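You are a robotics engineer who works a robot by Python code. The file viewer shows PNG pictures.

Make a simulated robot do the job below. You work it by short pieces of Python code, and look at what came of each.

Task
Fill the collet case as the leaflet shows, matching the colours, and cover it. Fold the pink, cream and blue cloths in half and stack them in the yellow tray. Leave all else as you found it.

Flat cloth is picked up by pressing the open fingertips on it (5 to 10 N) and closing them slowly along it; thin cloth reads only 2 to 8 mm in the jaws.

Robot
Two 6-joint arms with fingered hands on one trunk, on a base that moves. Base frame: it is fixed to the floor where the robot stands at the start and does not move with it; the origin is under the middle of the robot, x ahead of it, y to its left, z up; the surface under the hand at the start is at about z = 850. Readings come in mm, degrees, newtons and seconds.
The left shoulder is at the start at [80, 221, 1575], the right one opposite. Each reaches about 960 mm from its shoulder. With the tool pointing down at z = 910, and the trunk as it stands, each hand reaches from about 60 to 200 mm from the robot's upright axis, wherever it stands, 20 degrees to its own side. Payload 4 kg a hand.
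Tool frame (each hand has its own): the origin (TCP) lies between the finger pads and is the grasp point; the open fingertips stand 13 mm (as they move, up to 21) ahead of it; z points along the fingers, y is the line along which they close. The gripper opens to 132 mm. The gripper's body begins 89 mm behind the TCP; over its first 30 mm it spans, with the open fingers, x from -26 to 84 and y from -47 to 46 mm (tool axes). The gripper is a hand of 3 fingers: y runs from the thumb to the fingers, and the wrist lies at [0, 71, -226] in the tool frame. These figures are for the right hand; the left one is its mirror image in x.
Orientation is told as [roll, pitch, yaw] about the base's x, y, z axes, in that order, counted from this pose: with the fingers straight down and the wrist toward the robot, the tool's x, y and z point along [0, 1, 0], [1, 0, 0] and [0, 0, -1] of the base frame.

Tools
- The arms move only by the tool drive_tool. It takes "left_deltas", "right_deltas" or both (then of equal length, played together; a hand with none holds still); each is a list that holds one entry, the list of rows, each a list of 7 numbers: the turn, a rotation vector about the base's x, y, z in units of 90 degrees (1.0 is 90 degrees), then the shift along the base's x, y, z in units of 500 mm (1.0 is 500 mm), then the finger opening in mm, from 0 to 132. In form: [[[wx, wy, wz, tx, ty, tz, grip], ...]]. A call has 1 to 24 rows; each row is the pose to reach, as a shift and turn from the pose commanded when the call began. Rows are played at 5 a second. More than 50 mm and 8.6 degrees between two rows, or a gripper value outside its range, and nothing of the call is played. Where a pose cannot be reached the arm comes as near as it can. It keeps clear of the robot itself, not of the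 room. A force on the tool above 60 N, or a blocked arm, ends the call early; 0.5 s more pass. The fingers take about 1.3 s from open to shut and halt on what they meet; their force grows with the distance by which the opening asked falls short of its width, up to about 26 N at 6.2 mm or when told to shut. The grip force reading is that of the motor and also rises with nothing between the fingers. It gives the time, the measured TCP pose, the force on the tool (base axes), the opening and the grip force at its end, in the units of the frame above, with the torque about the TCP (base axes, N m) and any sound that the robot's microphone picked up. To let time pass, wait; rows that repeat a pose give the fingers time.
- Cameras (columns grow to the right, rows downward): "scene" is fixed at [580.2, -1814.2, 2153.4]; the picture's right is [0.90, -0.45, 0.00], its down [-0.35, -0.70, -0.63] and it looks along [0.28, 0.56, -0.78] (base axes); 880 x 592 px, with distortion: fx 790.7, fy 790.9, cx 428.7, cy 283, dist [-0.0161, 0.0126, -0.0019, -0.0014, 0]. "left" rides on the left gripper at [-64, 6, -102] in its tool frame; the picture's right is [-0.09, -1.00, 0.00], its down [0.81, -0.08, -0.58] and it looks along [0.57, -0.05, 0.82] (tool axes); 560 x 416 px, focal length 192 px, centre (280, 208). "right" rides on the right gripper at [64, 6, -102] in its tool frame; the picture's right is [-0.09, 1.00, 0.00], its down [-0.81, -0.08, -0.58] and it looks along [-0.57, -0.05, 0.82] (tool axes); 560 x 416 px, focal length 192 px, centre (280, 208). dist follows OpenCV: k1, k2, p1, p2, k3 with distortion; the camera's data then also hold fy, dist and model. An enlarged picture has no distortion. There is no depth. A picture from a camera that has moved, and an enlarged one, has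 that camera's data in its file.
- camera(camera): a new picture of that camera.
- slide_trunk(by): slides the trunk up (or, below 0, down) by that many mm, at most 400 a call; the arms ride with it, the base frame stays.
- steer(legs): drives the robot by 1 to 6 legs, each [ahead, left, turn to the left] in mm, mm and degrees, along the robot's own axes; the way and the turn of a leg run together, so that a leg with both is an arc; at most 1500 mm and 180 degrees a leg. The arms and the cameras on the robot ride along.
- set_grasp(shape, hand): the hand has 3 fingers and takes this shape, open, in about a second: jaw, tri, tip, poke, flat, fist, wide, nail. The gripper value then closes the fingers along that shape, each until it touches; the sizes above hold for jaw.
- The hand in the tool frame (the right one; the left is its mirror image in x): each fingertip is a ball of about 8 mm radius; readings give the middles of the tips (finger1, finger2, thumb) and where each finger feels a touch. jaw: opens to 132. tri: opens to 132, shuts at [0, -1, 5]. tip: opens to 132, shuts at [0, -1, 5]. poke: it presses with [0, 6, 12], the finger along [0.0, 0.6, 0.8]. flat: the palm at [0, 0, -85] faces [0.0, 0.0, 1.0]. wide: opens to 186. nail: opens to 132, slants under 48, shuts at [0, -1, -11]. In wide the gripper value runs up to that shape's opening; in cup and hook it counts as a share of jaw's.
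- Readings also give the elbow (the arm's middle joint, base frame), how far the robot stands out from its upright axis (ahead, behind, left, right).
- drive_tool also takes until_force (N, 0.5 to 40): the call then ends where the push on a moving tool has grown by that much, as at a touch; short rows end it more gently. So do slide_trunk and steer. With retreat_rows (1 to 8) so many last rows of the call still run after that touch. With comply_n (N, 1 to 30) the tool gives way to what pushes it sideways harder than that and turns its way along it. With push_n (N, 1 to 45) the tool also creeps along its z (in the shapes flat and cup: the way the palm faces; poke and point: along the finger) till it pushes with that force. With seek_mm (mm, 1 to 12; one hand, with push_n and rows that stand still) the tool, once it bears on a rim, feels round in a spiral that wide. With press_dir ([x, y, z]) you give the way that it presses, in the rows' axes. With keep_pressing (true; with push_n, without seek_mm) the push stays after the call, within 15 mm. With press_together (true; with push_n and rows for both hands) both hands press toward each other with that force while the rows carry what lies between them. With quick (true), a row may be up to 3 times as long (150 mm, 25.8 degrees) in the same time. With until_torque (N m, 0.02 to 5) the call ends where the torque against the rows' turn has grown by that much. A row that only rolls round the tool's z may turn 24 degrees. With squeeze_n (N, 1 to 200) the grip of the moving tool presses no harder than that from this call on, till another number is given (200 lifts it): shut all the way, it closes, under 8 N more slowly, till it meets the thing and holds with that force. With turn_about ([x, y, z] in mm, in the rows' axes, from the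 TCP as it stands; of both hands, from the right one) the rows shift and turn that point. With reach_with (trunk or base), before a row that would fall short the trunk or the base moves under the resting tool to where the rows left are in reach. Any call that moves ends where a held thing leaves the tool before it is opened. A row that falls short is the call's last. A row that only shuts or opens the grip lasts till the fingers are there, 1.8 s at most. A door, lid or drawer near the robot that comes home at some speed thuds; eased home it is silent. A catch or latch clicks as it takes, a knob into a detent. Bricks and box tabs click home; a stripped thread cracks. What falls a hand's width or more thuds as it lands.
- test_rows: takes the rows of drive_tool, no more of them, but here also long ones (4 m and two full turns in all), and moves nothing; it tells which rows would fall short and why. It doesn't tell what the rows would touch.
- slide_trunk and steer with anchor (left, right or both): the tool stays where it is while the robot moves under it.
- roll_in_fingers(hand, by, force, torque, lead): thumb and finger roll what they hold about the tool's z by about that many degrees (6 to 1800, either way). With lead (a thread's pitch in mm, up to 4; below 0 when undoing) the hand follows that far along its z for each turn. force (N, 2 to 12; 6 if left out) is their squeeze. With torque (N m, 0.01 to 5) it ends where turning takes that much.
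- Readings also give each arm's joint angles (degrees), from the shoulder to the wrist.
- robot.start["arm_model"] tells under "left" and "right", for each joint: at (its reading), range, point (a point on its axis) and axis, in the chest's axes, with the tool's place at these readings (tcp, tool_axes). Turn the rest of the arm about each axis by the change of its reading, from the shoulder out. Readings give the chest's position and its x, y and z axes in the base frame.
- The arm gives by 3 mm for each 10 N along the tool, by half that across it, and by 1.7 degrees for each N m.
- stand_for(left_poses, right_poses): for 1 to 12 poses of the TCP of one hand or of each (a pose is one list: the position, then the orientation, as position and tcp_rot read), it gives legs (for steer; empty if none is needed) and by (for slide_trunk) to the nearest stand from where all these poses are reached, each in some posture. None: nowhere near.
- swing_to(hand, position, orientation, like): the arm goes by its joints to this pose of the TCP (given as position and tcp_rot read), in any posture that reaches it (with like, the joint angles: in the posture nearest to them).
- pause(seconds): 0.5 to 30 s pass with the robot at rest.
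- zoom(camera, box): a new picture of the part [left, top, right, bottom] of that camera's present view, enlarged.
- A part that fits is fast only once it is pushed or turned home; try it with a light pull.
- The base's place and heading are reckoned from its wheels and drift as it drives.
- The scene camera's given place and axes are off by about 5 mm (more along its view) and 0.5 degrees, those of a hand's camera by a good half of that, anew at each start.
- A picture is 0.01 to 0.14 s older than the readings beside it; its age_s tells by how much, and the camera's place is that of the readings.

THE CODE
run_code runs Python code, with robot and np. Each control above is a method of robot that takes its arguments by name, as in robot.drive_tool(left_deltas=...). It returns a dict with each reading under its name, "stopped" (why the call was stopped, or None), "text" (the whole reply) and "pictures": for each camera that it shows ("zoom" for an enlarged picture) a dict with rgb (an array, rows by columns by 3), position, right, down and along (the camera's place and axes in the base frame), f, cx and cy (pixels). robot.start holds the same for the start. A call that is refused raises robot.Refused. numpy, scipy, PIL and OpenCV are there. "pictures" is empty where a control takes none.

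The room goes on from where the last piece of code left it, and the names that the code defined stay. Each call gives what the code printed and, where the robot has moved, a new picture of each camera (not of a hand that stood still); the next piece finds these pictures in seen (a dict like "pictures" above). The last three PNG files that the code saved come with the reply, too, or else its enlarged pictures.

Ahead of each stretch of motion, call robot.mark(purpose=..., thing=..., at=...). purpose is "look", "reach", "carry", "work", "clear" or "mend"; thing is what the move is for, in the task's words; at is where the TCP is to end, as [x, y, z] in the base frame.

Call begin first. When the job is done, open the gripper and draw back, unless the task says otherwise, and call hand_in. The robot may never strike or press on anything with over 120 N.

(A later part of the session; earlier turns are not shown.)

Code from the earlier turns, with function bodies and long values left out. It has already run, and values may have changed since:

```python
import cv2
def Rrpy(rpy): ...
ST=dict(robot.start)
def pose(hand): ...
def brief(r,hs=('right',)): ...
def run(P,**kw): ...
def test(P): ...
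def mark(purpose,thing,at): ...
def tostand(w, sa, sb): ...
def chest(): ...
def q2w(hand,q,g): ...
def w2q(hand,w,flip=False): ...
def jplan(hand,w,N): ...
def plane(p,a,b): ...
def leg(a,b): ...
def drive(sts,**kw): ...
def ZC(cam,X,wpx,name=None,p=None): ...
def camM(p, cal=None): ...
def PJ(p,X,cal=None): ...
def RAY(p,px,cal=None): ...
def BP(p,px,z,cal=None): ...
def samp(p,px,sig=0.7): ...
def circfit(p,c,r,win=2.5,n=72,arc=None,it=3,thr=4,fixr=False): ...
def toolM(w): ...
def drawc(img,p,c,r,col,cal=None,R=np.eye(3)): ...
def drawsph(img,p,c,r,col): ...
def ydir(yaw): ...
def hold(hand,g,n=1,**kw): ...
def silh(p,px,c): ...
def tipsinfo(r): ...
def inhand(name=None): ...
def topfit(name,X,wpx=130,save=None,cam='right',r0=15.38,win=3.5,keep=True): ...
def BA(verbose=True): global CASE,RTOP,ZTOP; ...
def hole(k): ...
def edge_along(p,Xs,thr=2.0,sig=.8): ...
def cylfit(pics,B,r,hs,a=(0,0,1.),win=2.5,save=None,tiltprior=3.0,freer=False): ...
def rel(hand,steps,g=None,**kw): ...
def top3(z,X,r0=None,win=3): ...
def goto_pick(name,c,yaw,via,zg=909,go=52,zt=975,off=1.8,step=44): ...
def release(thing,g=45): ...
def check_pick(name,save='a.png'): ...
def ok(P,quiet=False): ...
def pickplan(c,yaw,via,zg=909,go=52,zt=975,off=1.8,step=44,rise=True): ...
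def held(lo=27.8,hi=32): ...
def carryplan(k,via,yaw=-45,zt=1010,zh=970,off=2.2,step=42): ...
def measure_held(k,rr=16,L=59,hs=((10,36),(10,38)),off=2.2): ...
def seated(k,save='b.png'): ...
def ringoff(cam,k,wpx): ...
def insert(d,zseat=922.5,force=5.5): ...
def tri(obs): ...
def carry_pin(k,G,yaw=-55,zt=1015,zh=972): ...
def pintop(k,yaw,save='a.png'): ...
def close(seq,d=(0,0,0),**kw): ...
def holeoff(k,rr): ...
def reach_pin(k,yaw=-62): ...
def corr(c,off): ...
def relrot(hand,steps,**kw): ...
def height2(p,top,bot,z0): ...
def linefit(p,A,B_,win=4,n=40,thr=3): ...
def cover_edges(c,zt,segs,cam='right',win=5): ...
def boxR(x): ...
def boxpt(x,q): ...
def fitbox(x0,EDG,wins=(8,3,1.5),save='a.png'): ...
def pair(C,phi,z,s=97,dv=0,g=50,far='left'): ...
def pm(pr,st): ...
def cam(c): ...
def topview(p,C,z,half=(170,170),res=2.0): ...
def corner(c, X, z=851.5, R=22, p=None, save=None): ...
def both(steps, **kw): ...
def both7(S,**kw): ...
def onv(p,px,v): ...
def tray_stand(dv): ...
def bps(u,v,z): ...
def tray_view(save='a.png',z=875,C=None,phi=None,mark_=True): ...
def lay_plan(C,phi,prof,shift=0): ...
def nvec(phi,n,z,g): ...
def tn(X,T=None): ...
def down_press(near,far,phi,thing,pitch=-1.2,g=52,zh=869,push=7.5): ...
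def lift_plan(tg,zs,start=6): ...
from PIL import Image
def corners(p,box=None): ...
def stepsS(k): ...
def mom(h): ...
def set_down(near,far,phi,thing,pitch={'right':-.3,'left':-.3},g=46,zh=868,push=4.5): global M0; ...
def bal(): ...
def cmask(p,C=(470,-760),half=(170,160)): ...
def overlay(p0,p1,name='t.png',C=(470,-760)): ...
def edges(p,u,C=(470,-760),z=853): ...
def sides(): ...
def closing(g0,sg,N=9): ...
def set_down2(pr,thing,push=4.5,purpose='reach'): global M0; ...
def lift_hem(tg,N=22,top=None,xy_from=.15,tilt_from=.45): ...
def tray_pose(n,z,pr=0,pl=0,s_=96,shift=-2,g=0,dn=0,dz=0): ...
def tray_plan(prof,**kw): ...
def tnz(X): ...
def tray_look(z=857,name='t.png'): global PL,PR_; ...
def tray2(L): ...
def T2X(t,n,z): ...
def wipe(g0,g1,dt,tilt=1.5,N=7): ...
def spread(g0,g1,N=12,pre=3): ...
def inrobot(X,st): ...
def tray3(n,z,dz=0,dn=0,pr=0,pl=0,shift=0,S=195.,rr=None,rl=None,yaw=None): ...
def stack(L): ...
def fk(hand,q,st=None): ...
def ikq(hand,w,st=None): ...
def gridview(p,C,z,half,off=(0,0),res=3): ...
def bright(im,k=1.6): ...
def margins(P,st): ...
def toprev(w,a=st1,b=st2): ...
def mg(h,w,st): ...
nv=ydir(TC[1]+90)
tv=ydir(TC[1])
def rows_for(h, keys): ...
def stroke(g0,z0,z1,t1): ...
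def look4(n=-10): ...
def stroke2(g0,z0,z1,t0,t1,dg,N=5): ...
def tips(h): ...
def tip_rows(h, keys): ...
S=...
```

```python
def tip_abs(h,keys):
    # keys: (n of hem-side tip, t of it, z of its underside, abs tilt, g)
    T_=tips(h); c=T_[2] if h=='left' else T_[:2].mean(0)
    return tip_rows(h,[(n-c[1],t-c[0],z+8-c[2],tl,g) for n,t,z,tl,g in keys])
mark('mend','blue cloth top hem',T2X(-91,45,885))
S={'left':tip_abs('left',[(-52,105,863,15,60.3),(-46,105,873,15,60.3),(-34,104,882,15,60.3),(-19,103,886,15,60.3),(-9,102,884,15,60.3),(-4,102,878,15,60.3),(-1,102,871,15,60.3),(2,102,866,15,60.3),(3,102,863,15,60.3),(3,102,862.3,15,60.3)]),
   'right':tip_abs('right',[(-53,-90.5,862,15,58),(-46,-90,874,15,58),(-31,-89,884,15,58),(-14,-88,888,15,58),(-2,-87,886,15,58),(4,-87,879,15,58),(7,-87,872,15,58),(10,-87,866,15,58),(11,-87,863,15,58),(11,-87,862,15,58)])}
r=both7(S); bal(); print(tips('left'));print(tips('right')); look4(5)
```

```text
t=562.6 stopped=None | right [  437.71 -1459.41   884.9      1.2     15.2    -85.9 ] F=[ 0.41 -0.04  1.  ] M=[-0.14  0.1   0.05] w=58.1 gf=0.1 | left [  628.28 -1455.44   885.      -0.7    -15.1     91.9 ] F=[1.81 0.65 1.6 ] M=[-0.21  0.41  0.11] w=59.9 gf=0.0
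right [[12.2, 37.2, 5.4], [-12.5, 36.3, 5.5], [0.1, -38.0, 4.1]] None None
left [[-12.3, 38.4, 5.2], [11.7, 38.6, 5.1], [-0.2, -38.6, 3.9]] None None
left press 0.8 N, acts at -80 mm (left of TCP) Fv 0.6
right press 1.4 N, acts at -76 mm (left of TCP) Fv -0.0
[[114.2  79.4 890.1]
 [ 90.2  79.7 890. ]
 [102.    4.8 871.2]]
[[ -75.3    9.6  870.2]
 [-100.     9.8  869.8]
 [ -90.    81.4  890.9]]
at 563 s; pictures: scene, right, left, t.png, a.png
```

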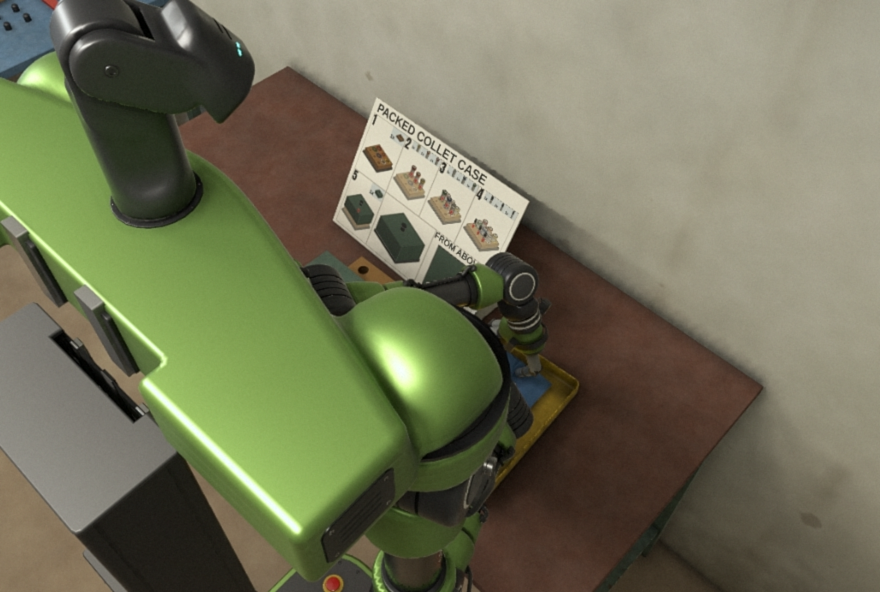

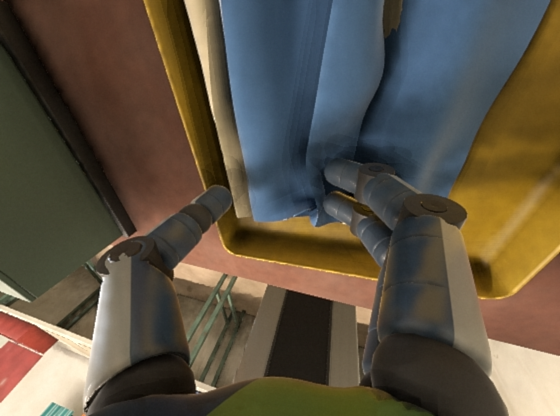

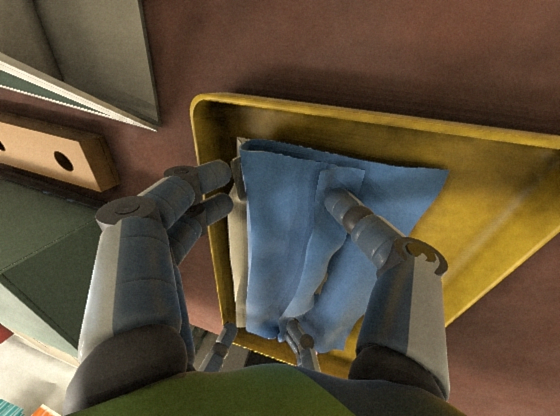

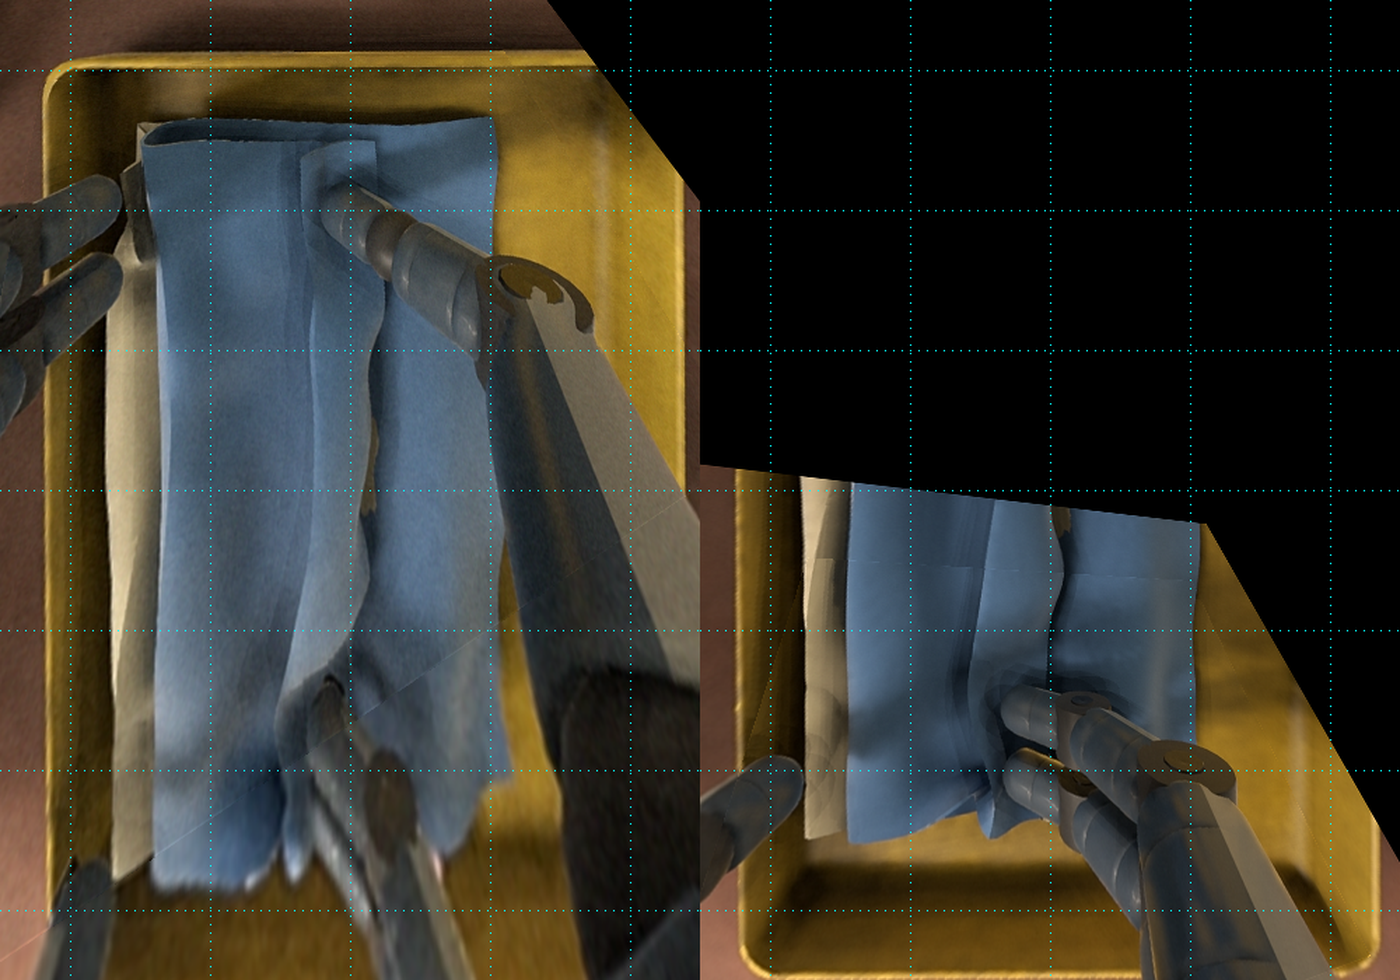

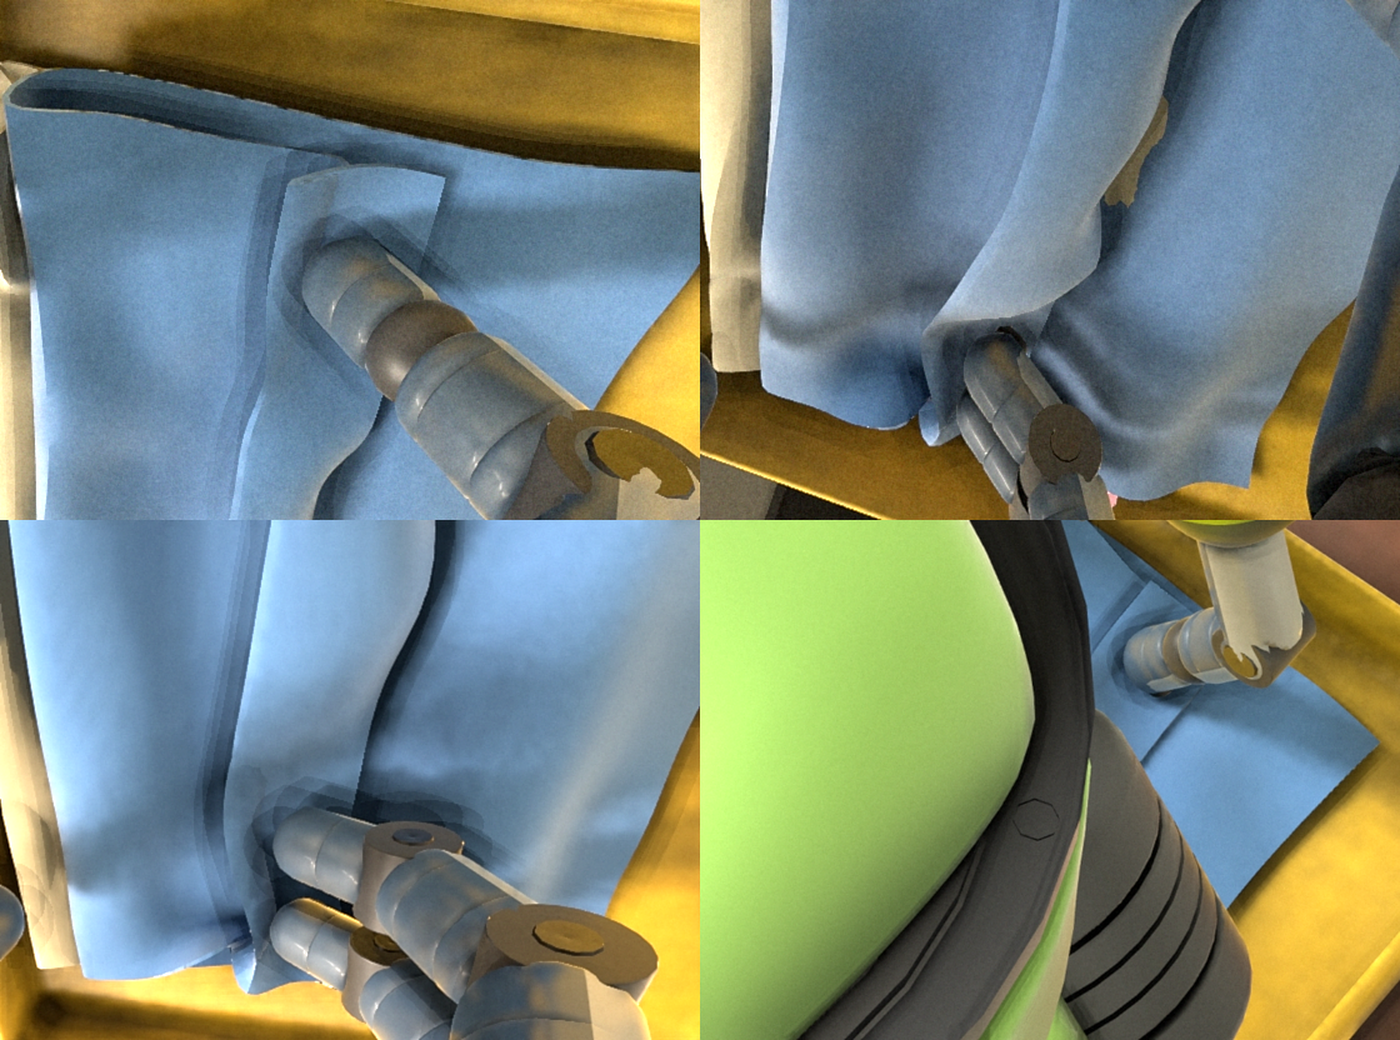

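```python
mark('work','fold blue cloth',T2X(-89,20,885))
S={'left':tip_abs('left',[(3,102,862.7,15,60.3),(-1,102.3,862.4,15,60.3),(-6,102.6,862.1,15,60.3),(-11,103,861.8,15,60.3),(-15,103,861.6,15,60.3),(-17,103,861.5,15,60.3)]),
   'right':tip_abs('right',[(8,-87.6,862,15,58),(3.5,-88,862,15,58),(-2,-88.3,862,15,58),(-7.5,-88.6,862,15,58),(-12,-89,862,15,58),(-14,-89,862,15,58)])}
r=both7(S); bal(); print(tips('left'));print(tips('right')); look4(-5)
```

```text
t=564.3 stopped=None | right [  437.13 -1482.91   884.4      1.2     15.2    -85.9 ] F=[0.72 2.4  0.4 ] M=[-0.18  0.08  0.06] w=57.5 gf=0.0 | left [  629.95 -1476.11   883.8     -0.8    -15.      91.9 ] F=[1.78 3.62 3.3 ] M=[-0.37  0.37  0.1 ] w=59.5 gf=0.0
right [[12.2, 37.2, 5.4], [-12.3, 35.4, 5.3], [0.1, -38.0, 4.1]] None None
left [[-12.3, 38.4, 5.2], [11.7, 38.6, 5.1], [-0.2, -38.6, 3.9]] None None
left press 2.5 N, acts at -90 mm (left of TCP) Fv 3.6
right press 0.8 N, acts at -193 mm (left of TCP) Fv 2.4
[[115.2  58.7 888.9]
 [ 91.2  59.  888.7]
 [102.9 -16.  870. ]]
[[ -76.7  -13.8  869.7]
 [-101.2  -12.9  869.8]
 [ -91.4   58.   890.4]]
at 565 s; pictures: scene, right, left, t.png, a.png
```

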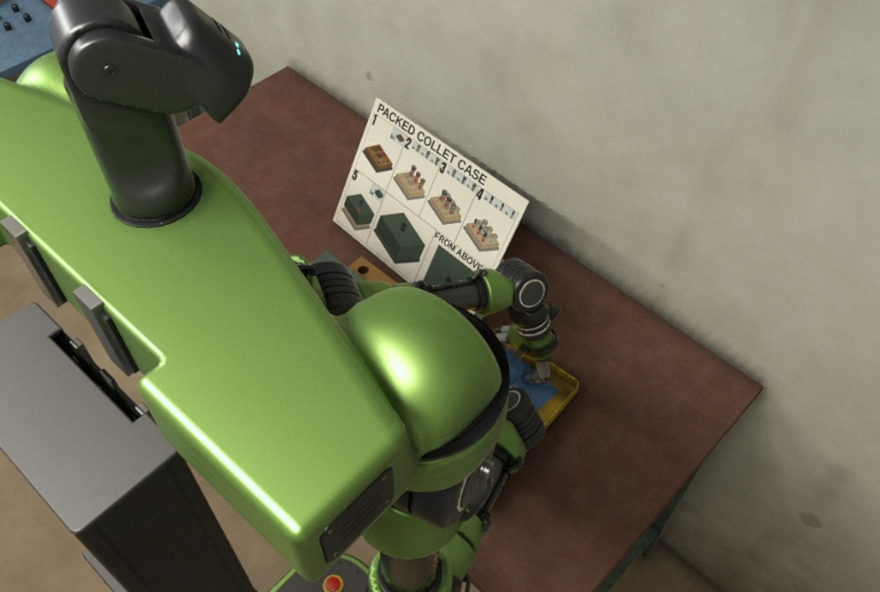

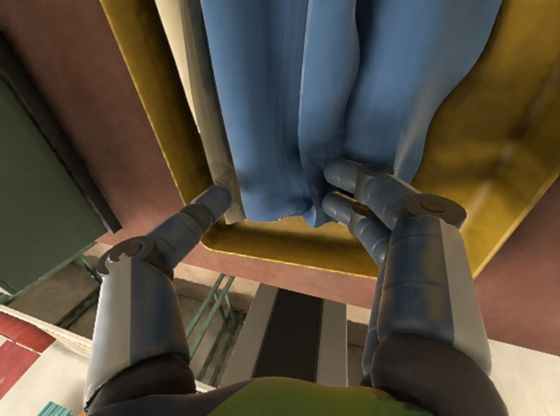

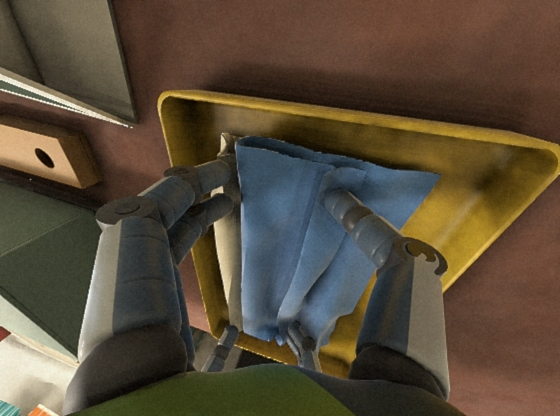

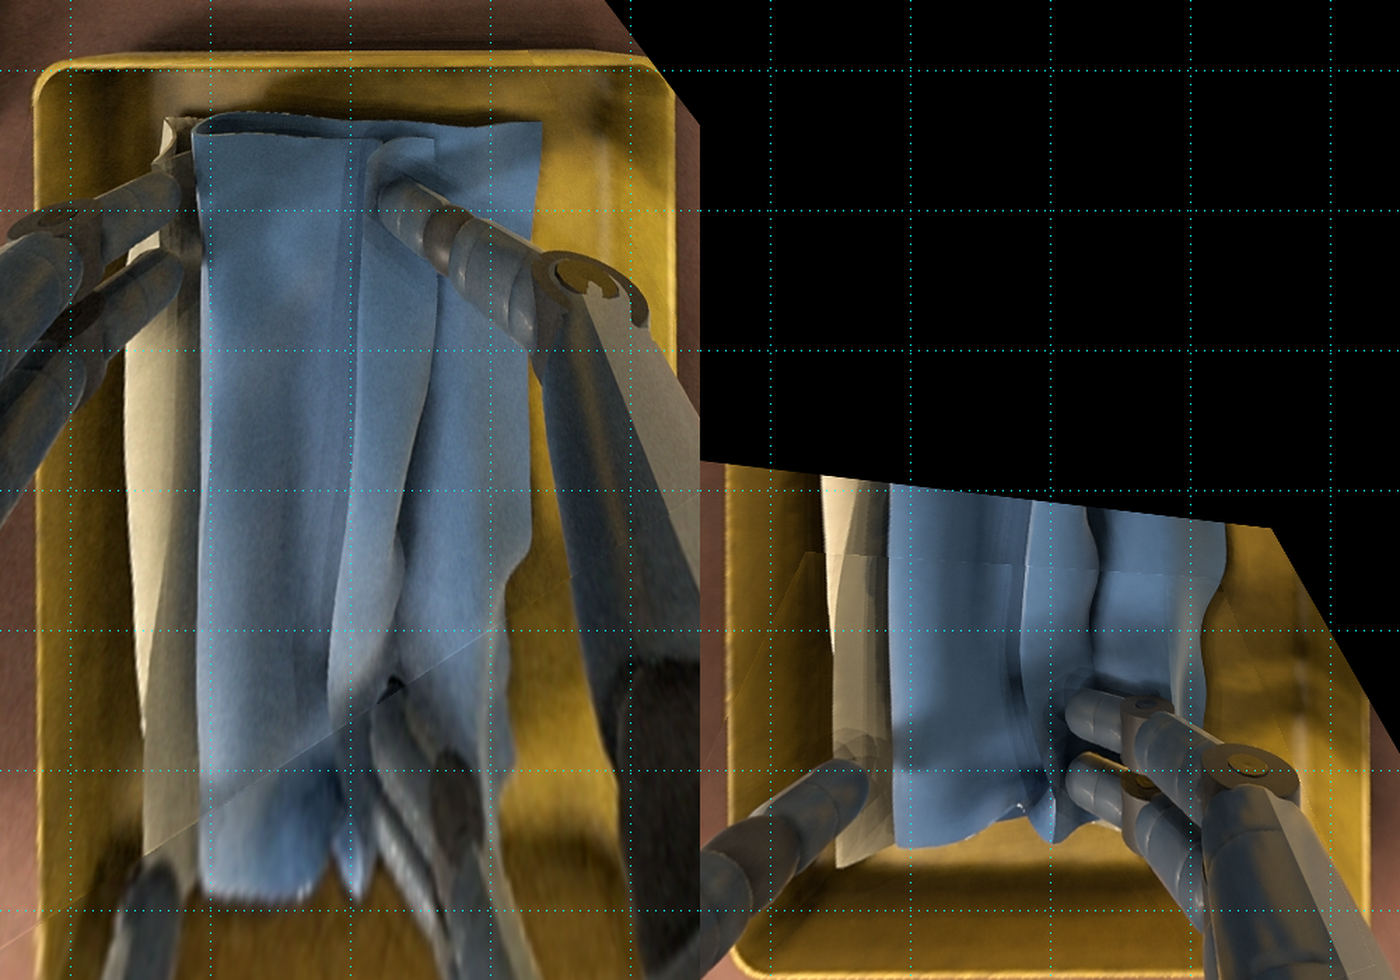

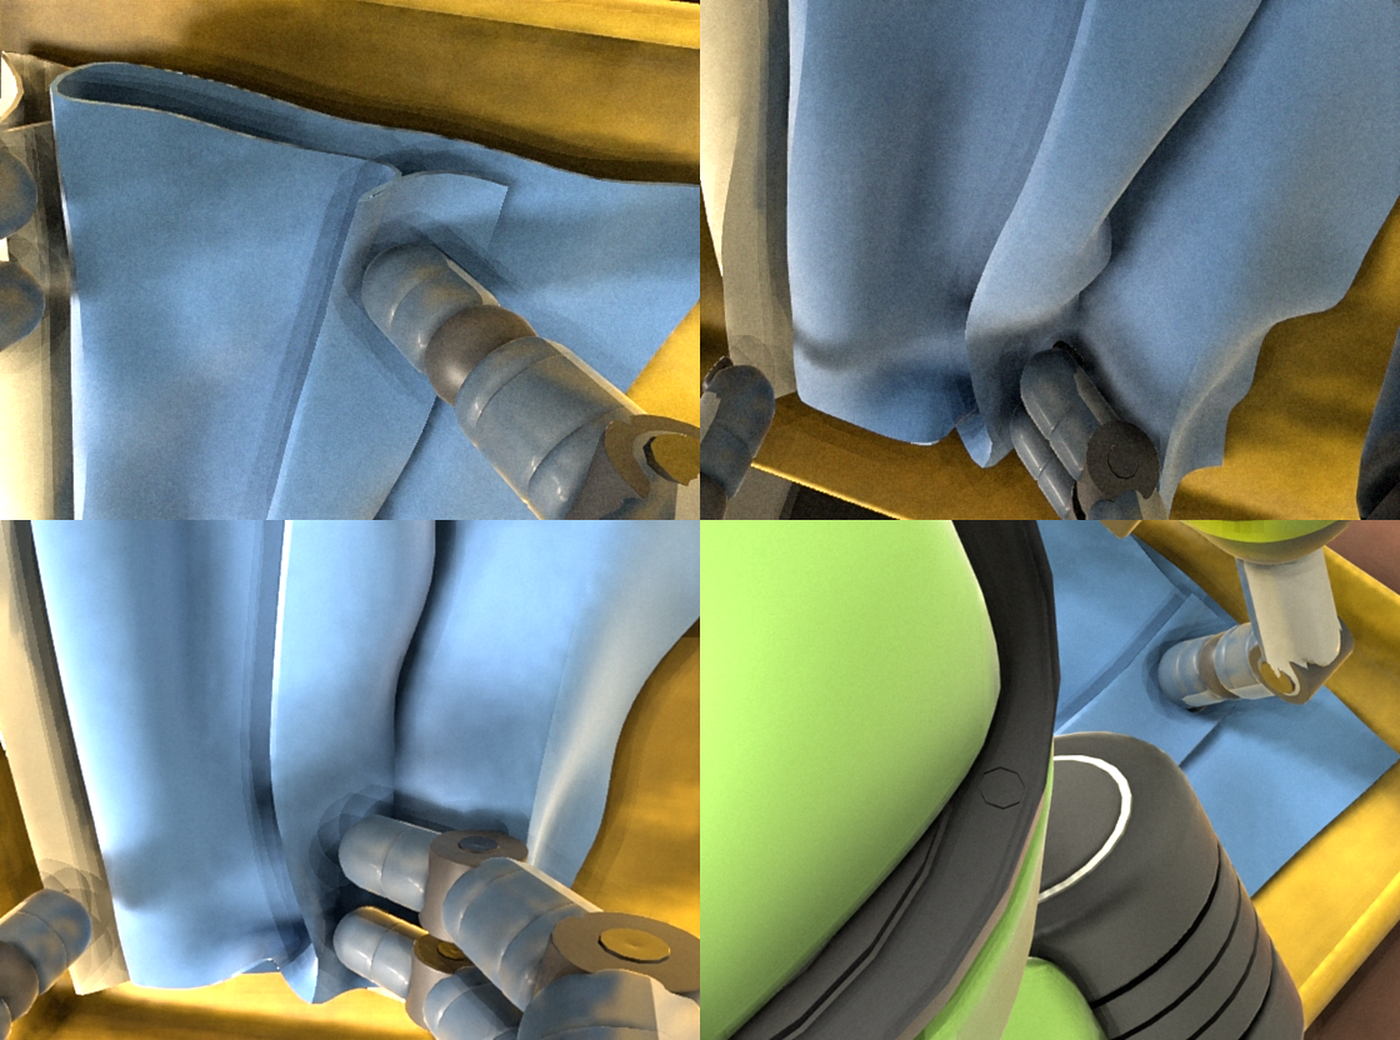

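```python
mark('mend','stack',T2X(-89,45,900))
S={'left':tip_abs('left',[(-14,103,862,15,60.3),(-10,102.8,862.1,15,60.3),(-5,102.5,862.3,15,60.3),(-1,102.2,862.5,15,60.3),(1,102,862.8,15,60.3),(1,102,866,15,60.3),(0,102,874,15,60.3),(-2,102,884,14,60.3),(-4,102,892,13,60.3),(-5,102,895,12,60.3)]),
   'right':tip_abs('right',[(-11,-89,861.8,15,58),(-6,-88.7,861.8,15,58),(0,-88.3,861.8,15,58),(5.5,-88,861.8,15,58),(8.5,-87.6,862,15,58),(9,-87.6,866,15,58),(7,-87.6,874,15,58),(4,-87.6,884,14,58),(1,-87.6,892,13,58),(0,-87.6,895,12,58)])}
r=both7(S); bal(); print(tips('left'));print(tips('right')); look4(0)
```

```text
t=567.3 stopped=None | right [  438.09 -1468.43   915.8      1.      11.9    -86.  ] F=[ 0.39  0.82 -1.5 ] M=[-0.05  0.07  0.02] w=57.8 gf=0.1 | left [  628.67 -1464.46   913.7     -0.5    -12.1     91.8 ] F=[1.91 1.25 0.8 ] M=[-0.2   0.39  0.08] w=59.5 gf=0.0
right [[12.2, 37.2, 5.4], [-12.9, 36.9, 5.3], [0.1, -38.0, 4.1]] None None
left [[-12.3, 38.4, 5.2], [11.7, 38.6, 5.1], [-0.2, -38.6, 3.9]] None None
left press 0.0 N, acts at -612 mm (left of TCP) Fv 1.2
right press -1.1 N, acts at -215 mm (left of TCP) Fv 0.8
[[114.3  70.6 916.8]
 [ 90.3  70.9 916.7]
 [102.   -4.9 901.8]]
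[[ -75.2   -0.2  903.1]
 [-100.3   -0.7  902.8]
 [ -89.9   72.7  919.6]]
at 567 s; pictures: scene, right, left, t.png, a.png
```

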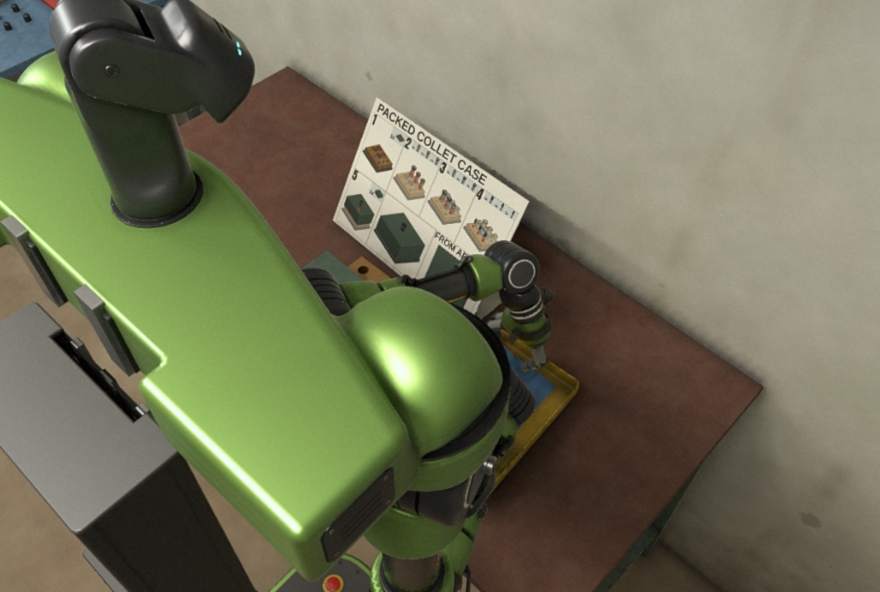

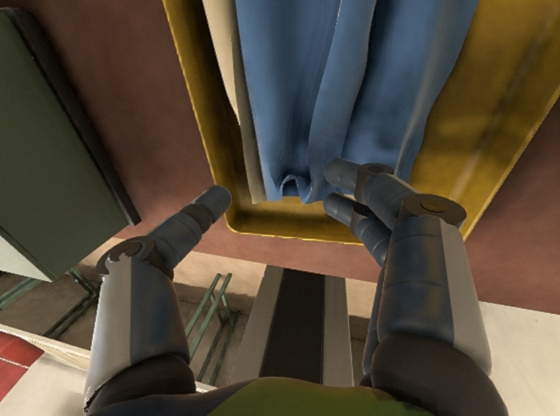

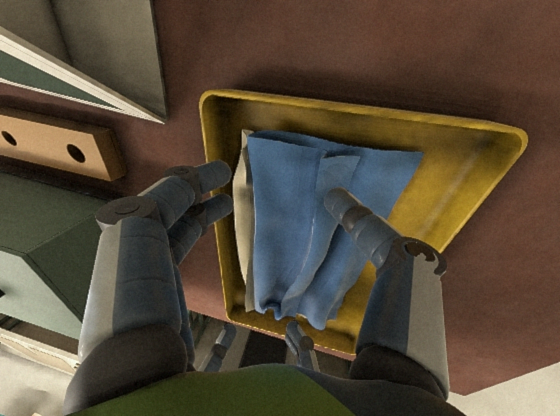

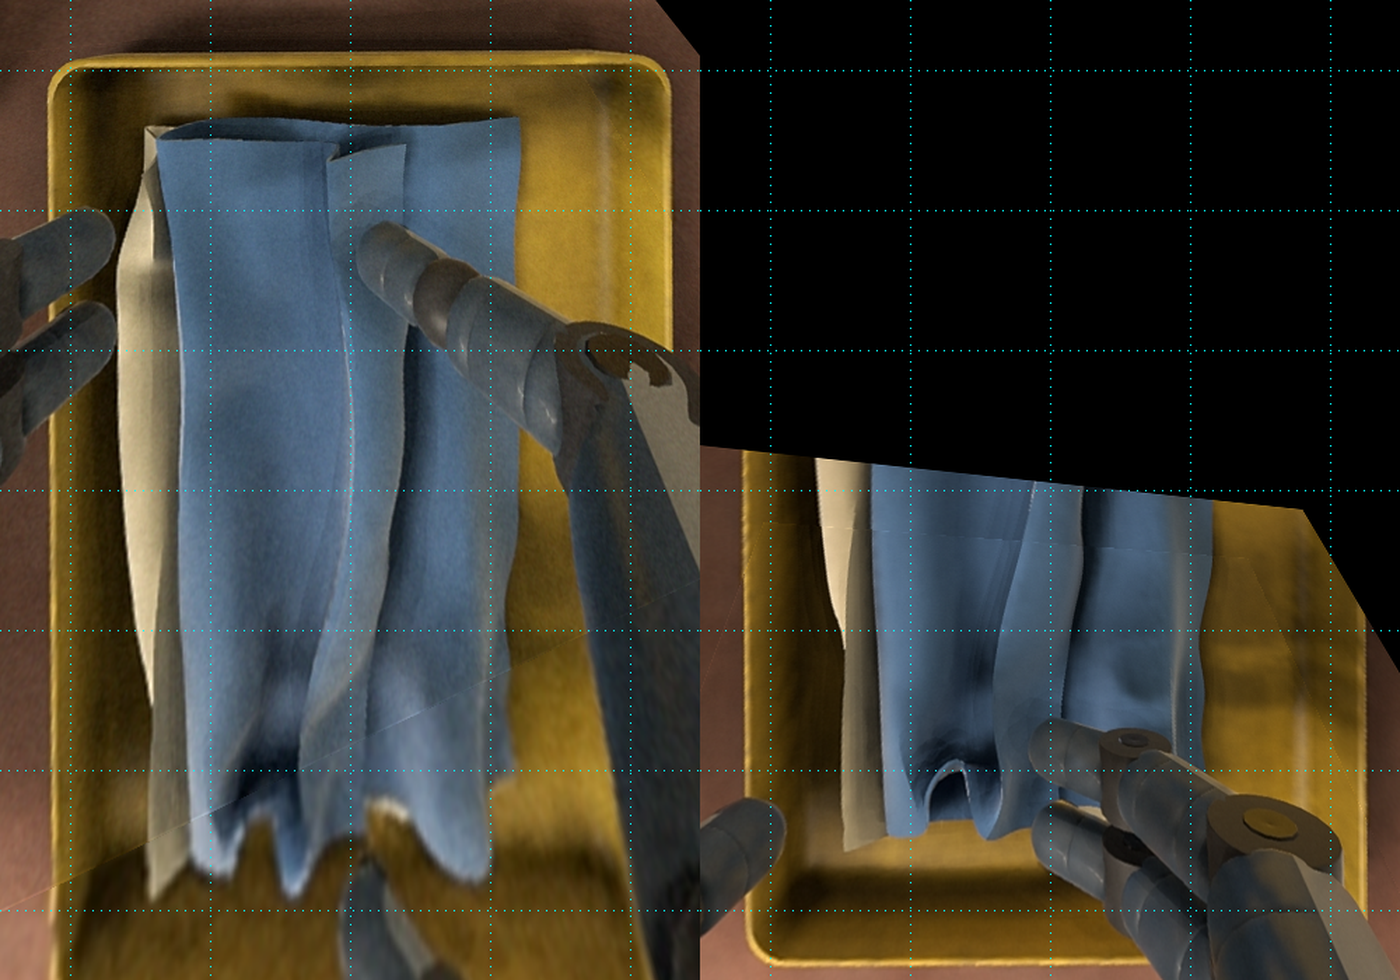

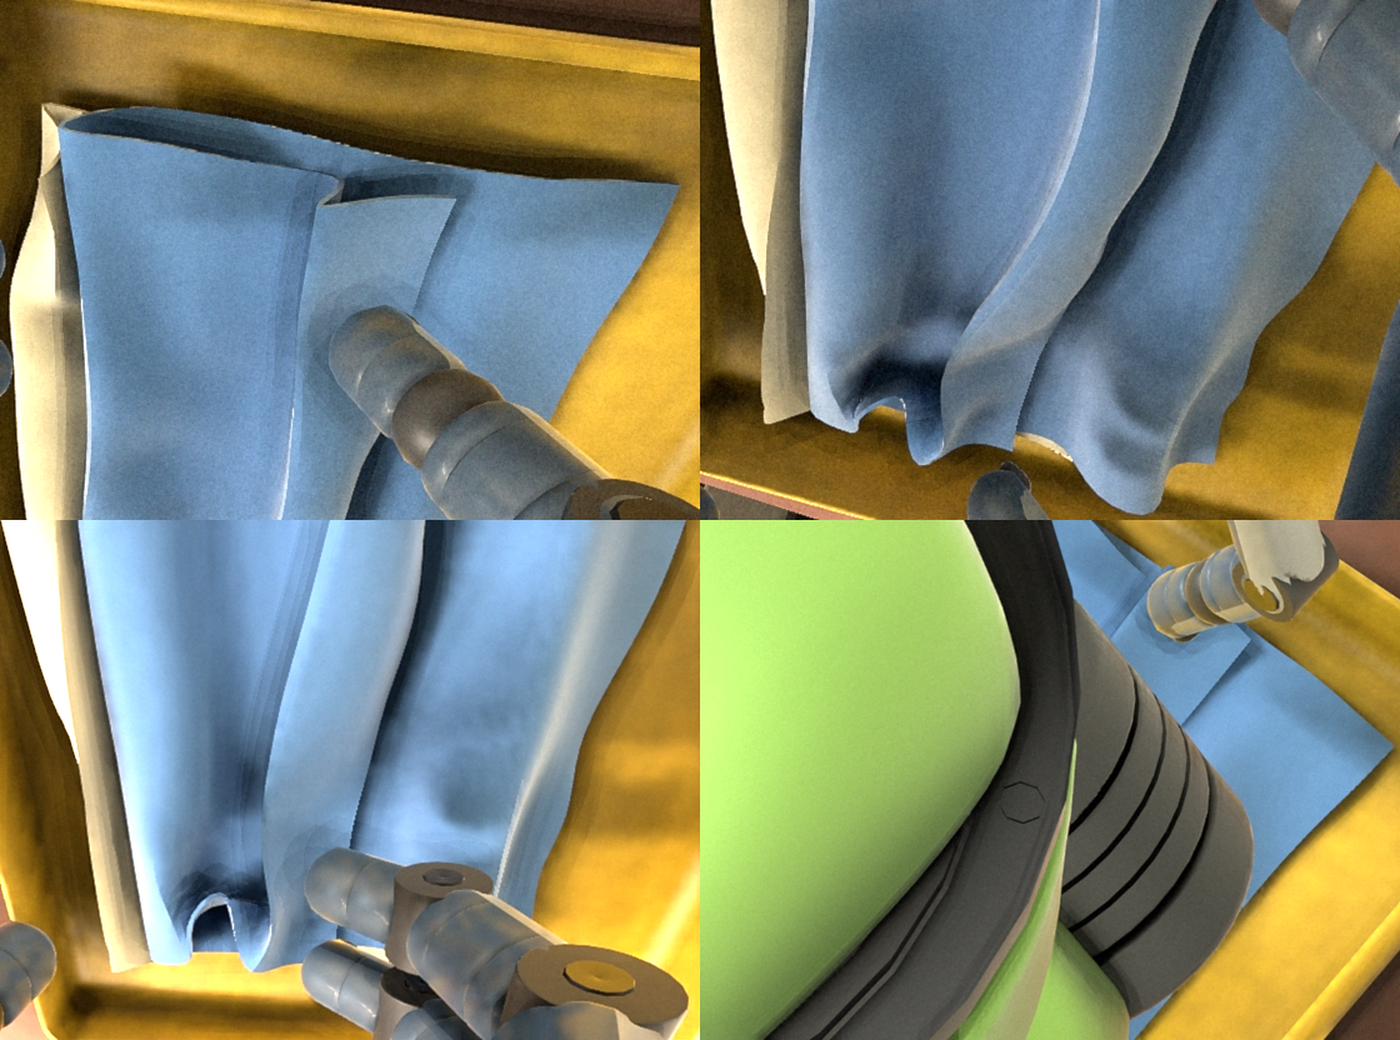

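```python
Z1=ZC('left',T2X(-95,5,872),70); Z2=ZC('right',T2X(-90,15,872),170); Z3=ZC('left',T2X(105,0,872),120); Z4=ZC('scene',T2X(100,-10,872)+[30,24,0],60)
a=cv2.resize(bright(Z4['rgb'],1.6),(560,374)); a=np.vstack([a,np.zeros((42,560,3),np.uint8)])
Image.fromarray(np.vstack([np.hstack([bright(Z1['rgb'],1.7),bright(Z2['rgb'],2.0)]),np.hstack([bright(Z3['rgb'],1.6),a])])).save('a.png')
```

```text
at 567 s; pictures: a.png
```

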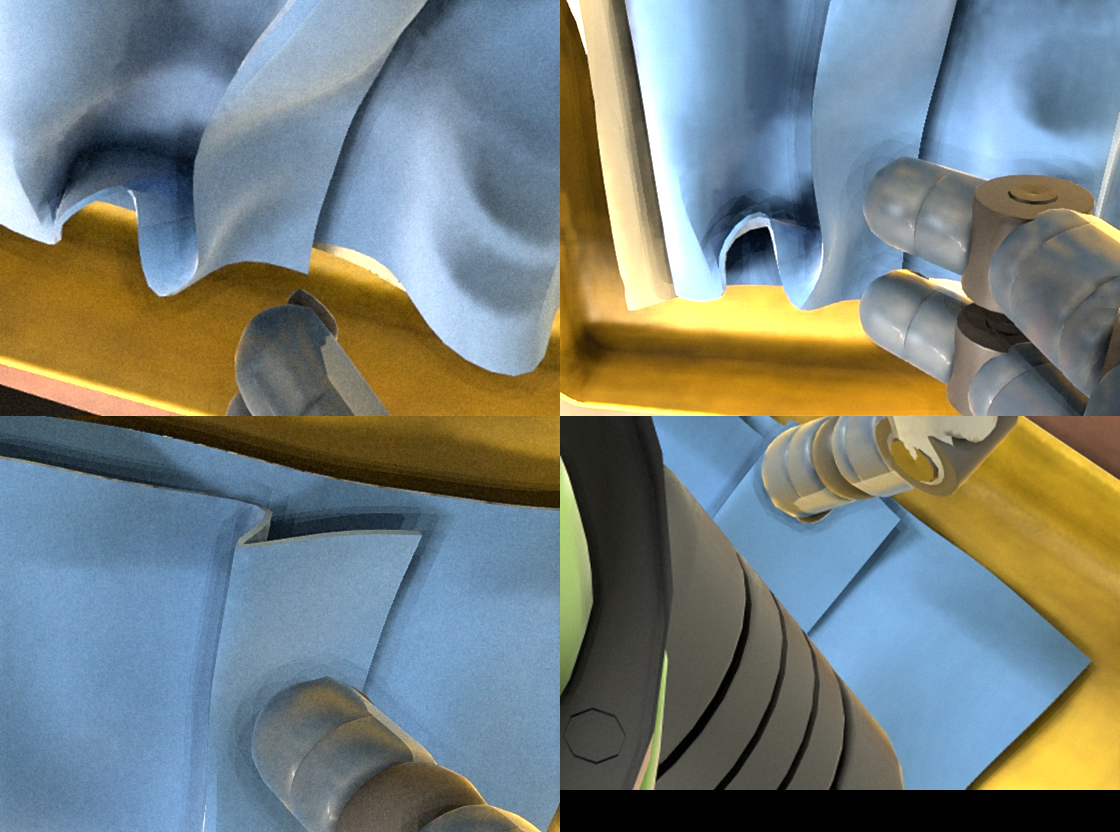

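```python
for nm,a,b in (('crest end',(165,295),(808-560,308)),('trough',(120,188),(760-560,215)),('fold top',(55,242),(720-560,298))):
    X,e=tri([(Z1,[a]),(Z2,[b])]); print(nm,tnz(X),e)
for z in (864,868,872,876,880):
    print(z,'near corner',tnz(BP(Z1,[(307,273)],z))[0],'far corner',tnz(BP(Z3,[(421,533-416)],z))[0],'far crest',tnz(BP(Z3,[(238,545-416)],z))[0],'lower turn',tnz(BP(Z3,[(270,512-416)],z))[0])
print(tnz(BP(Z2,[(815-560,130),(925-560,130),(830-560,0),(955-560,0)],878)))
```

```text
crest end [[-114.8   18.9  880.5]] [0.46, 0.46]
trough [[-91.7  30.4 876.8]] [1.08, 1.08]
fold top [[-115.7   41.1  876.6]] [1.49, 1.49]
864 near corner [-126.8   -6.4  864. ] far corner [123.4 -20.2 864. ] far crest [116.6   8.  864. ] lower turn [122.9   4.1 864. ]
868 near corner [-119.1   -5.8  868. ] far corner [124.6 -19.3 868. ] far crest [117.9   8.2 868. ] lower turn [124.1   4.3 868. ]
872 near corner [-111.5   -5.3  872. ] far corner [125.7 -18.5 872. ] far crest [119.2   8.3 872. ] lower turn [125.2   4.6 872. ]
876 near corner [-103.8   -4.8  876. ] far corner [126.9 -17.6 876. ] far crest [120.5   8.5 876. ] lower turn [126.4   4.8 876. ]
880 near corner [-96.1  -4.3 880. ] far corner [128.  -16.7 880. ] far crest [121.9   8.6 880. ] lower turn [127.5   5.1 880. ]
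[[-71.1  18.9 878. ]
 [-71.   -3.5 878. ]
 [-46.3  16.8 878. ]
 [-47.   -6.  878. ]]
at 567 s; pictures: none, as the robot has not moved
```

```python
mark('mend','blue cloth top hem',T2X(-84,21,876))
S={'left':tip_abs('left',[(-5,102,893,11,54),(-6,101,889,8,44),(-7,100,884,6,34),(-7,100,878,4,27),(-7,100,871,3.6,26),(-7,100,866,3.6,26),(-7,100,863.5,3.6,26),(-7,100,863.5,3.6,26)]),
   'right':tip_abs('right',[(0,-87,894,11,50),(2,-86,890,8,38),(3,-85,885,6,26),(4,-84,879,4,18),(4,-84,871,3.5,17),(4,-84,866,3.5,17),(4,-84,863.3,3.5,17),(4,-84,863.3,3.5,17)])}
M0={h:mom(h) for h in ('left','right')}
r=both7(S); bal(); print(tips('left'));print(tips('right')); look4(10)
```

```text
t=569.5 stopped=None | right [  442.06 -1483.02   877.5      0.5      3.4    -86.1 ] F=[ 0.42  0.91 -0.2 ] M=[-0.15  0.09  0.04] w=13.9 gf=2.6 | left [  627.55 -1481.53   877.3     -0.5     -3.4     92.1 ] F=[2.2  1.46 1.8 ] M=[-0.22  0.47  0.04] w=26.0 gf=0.0
right [[11.9, 10.7, 4.2], [-12.4, 11.4, 2.6], [-0.4, -10.9, 1.6]] None None
left [[-11.6, 20.3, 4.6], [11.5, 21.2, 5.0], [-0.2, -21.5, 4.1]] None None
left press 1.0 N, acts at -15 mm (left of TCP) Fv 1.5
right press 1.3 N, acts at -75 mm (left of TCP) Fv 0.9
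[[111.7  35.5 874. ]
 [ 88.6  36.4 873.5]
 [100.4  -6.2 871.9]]
[[-73.    9.9 872.8]
 [-97.3   8.3 874.1]
 [-86.   30.9 876.5]]
at 570 s; pictures: scene, right, left, t.png, a.png
```

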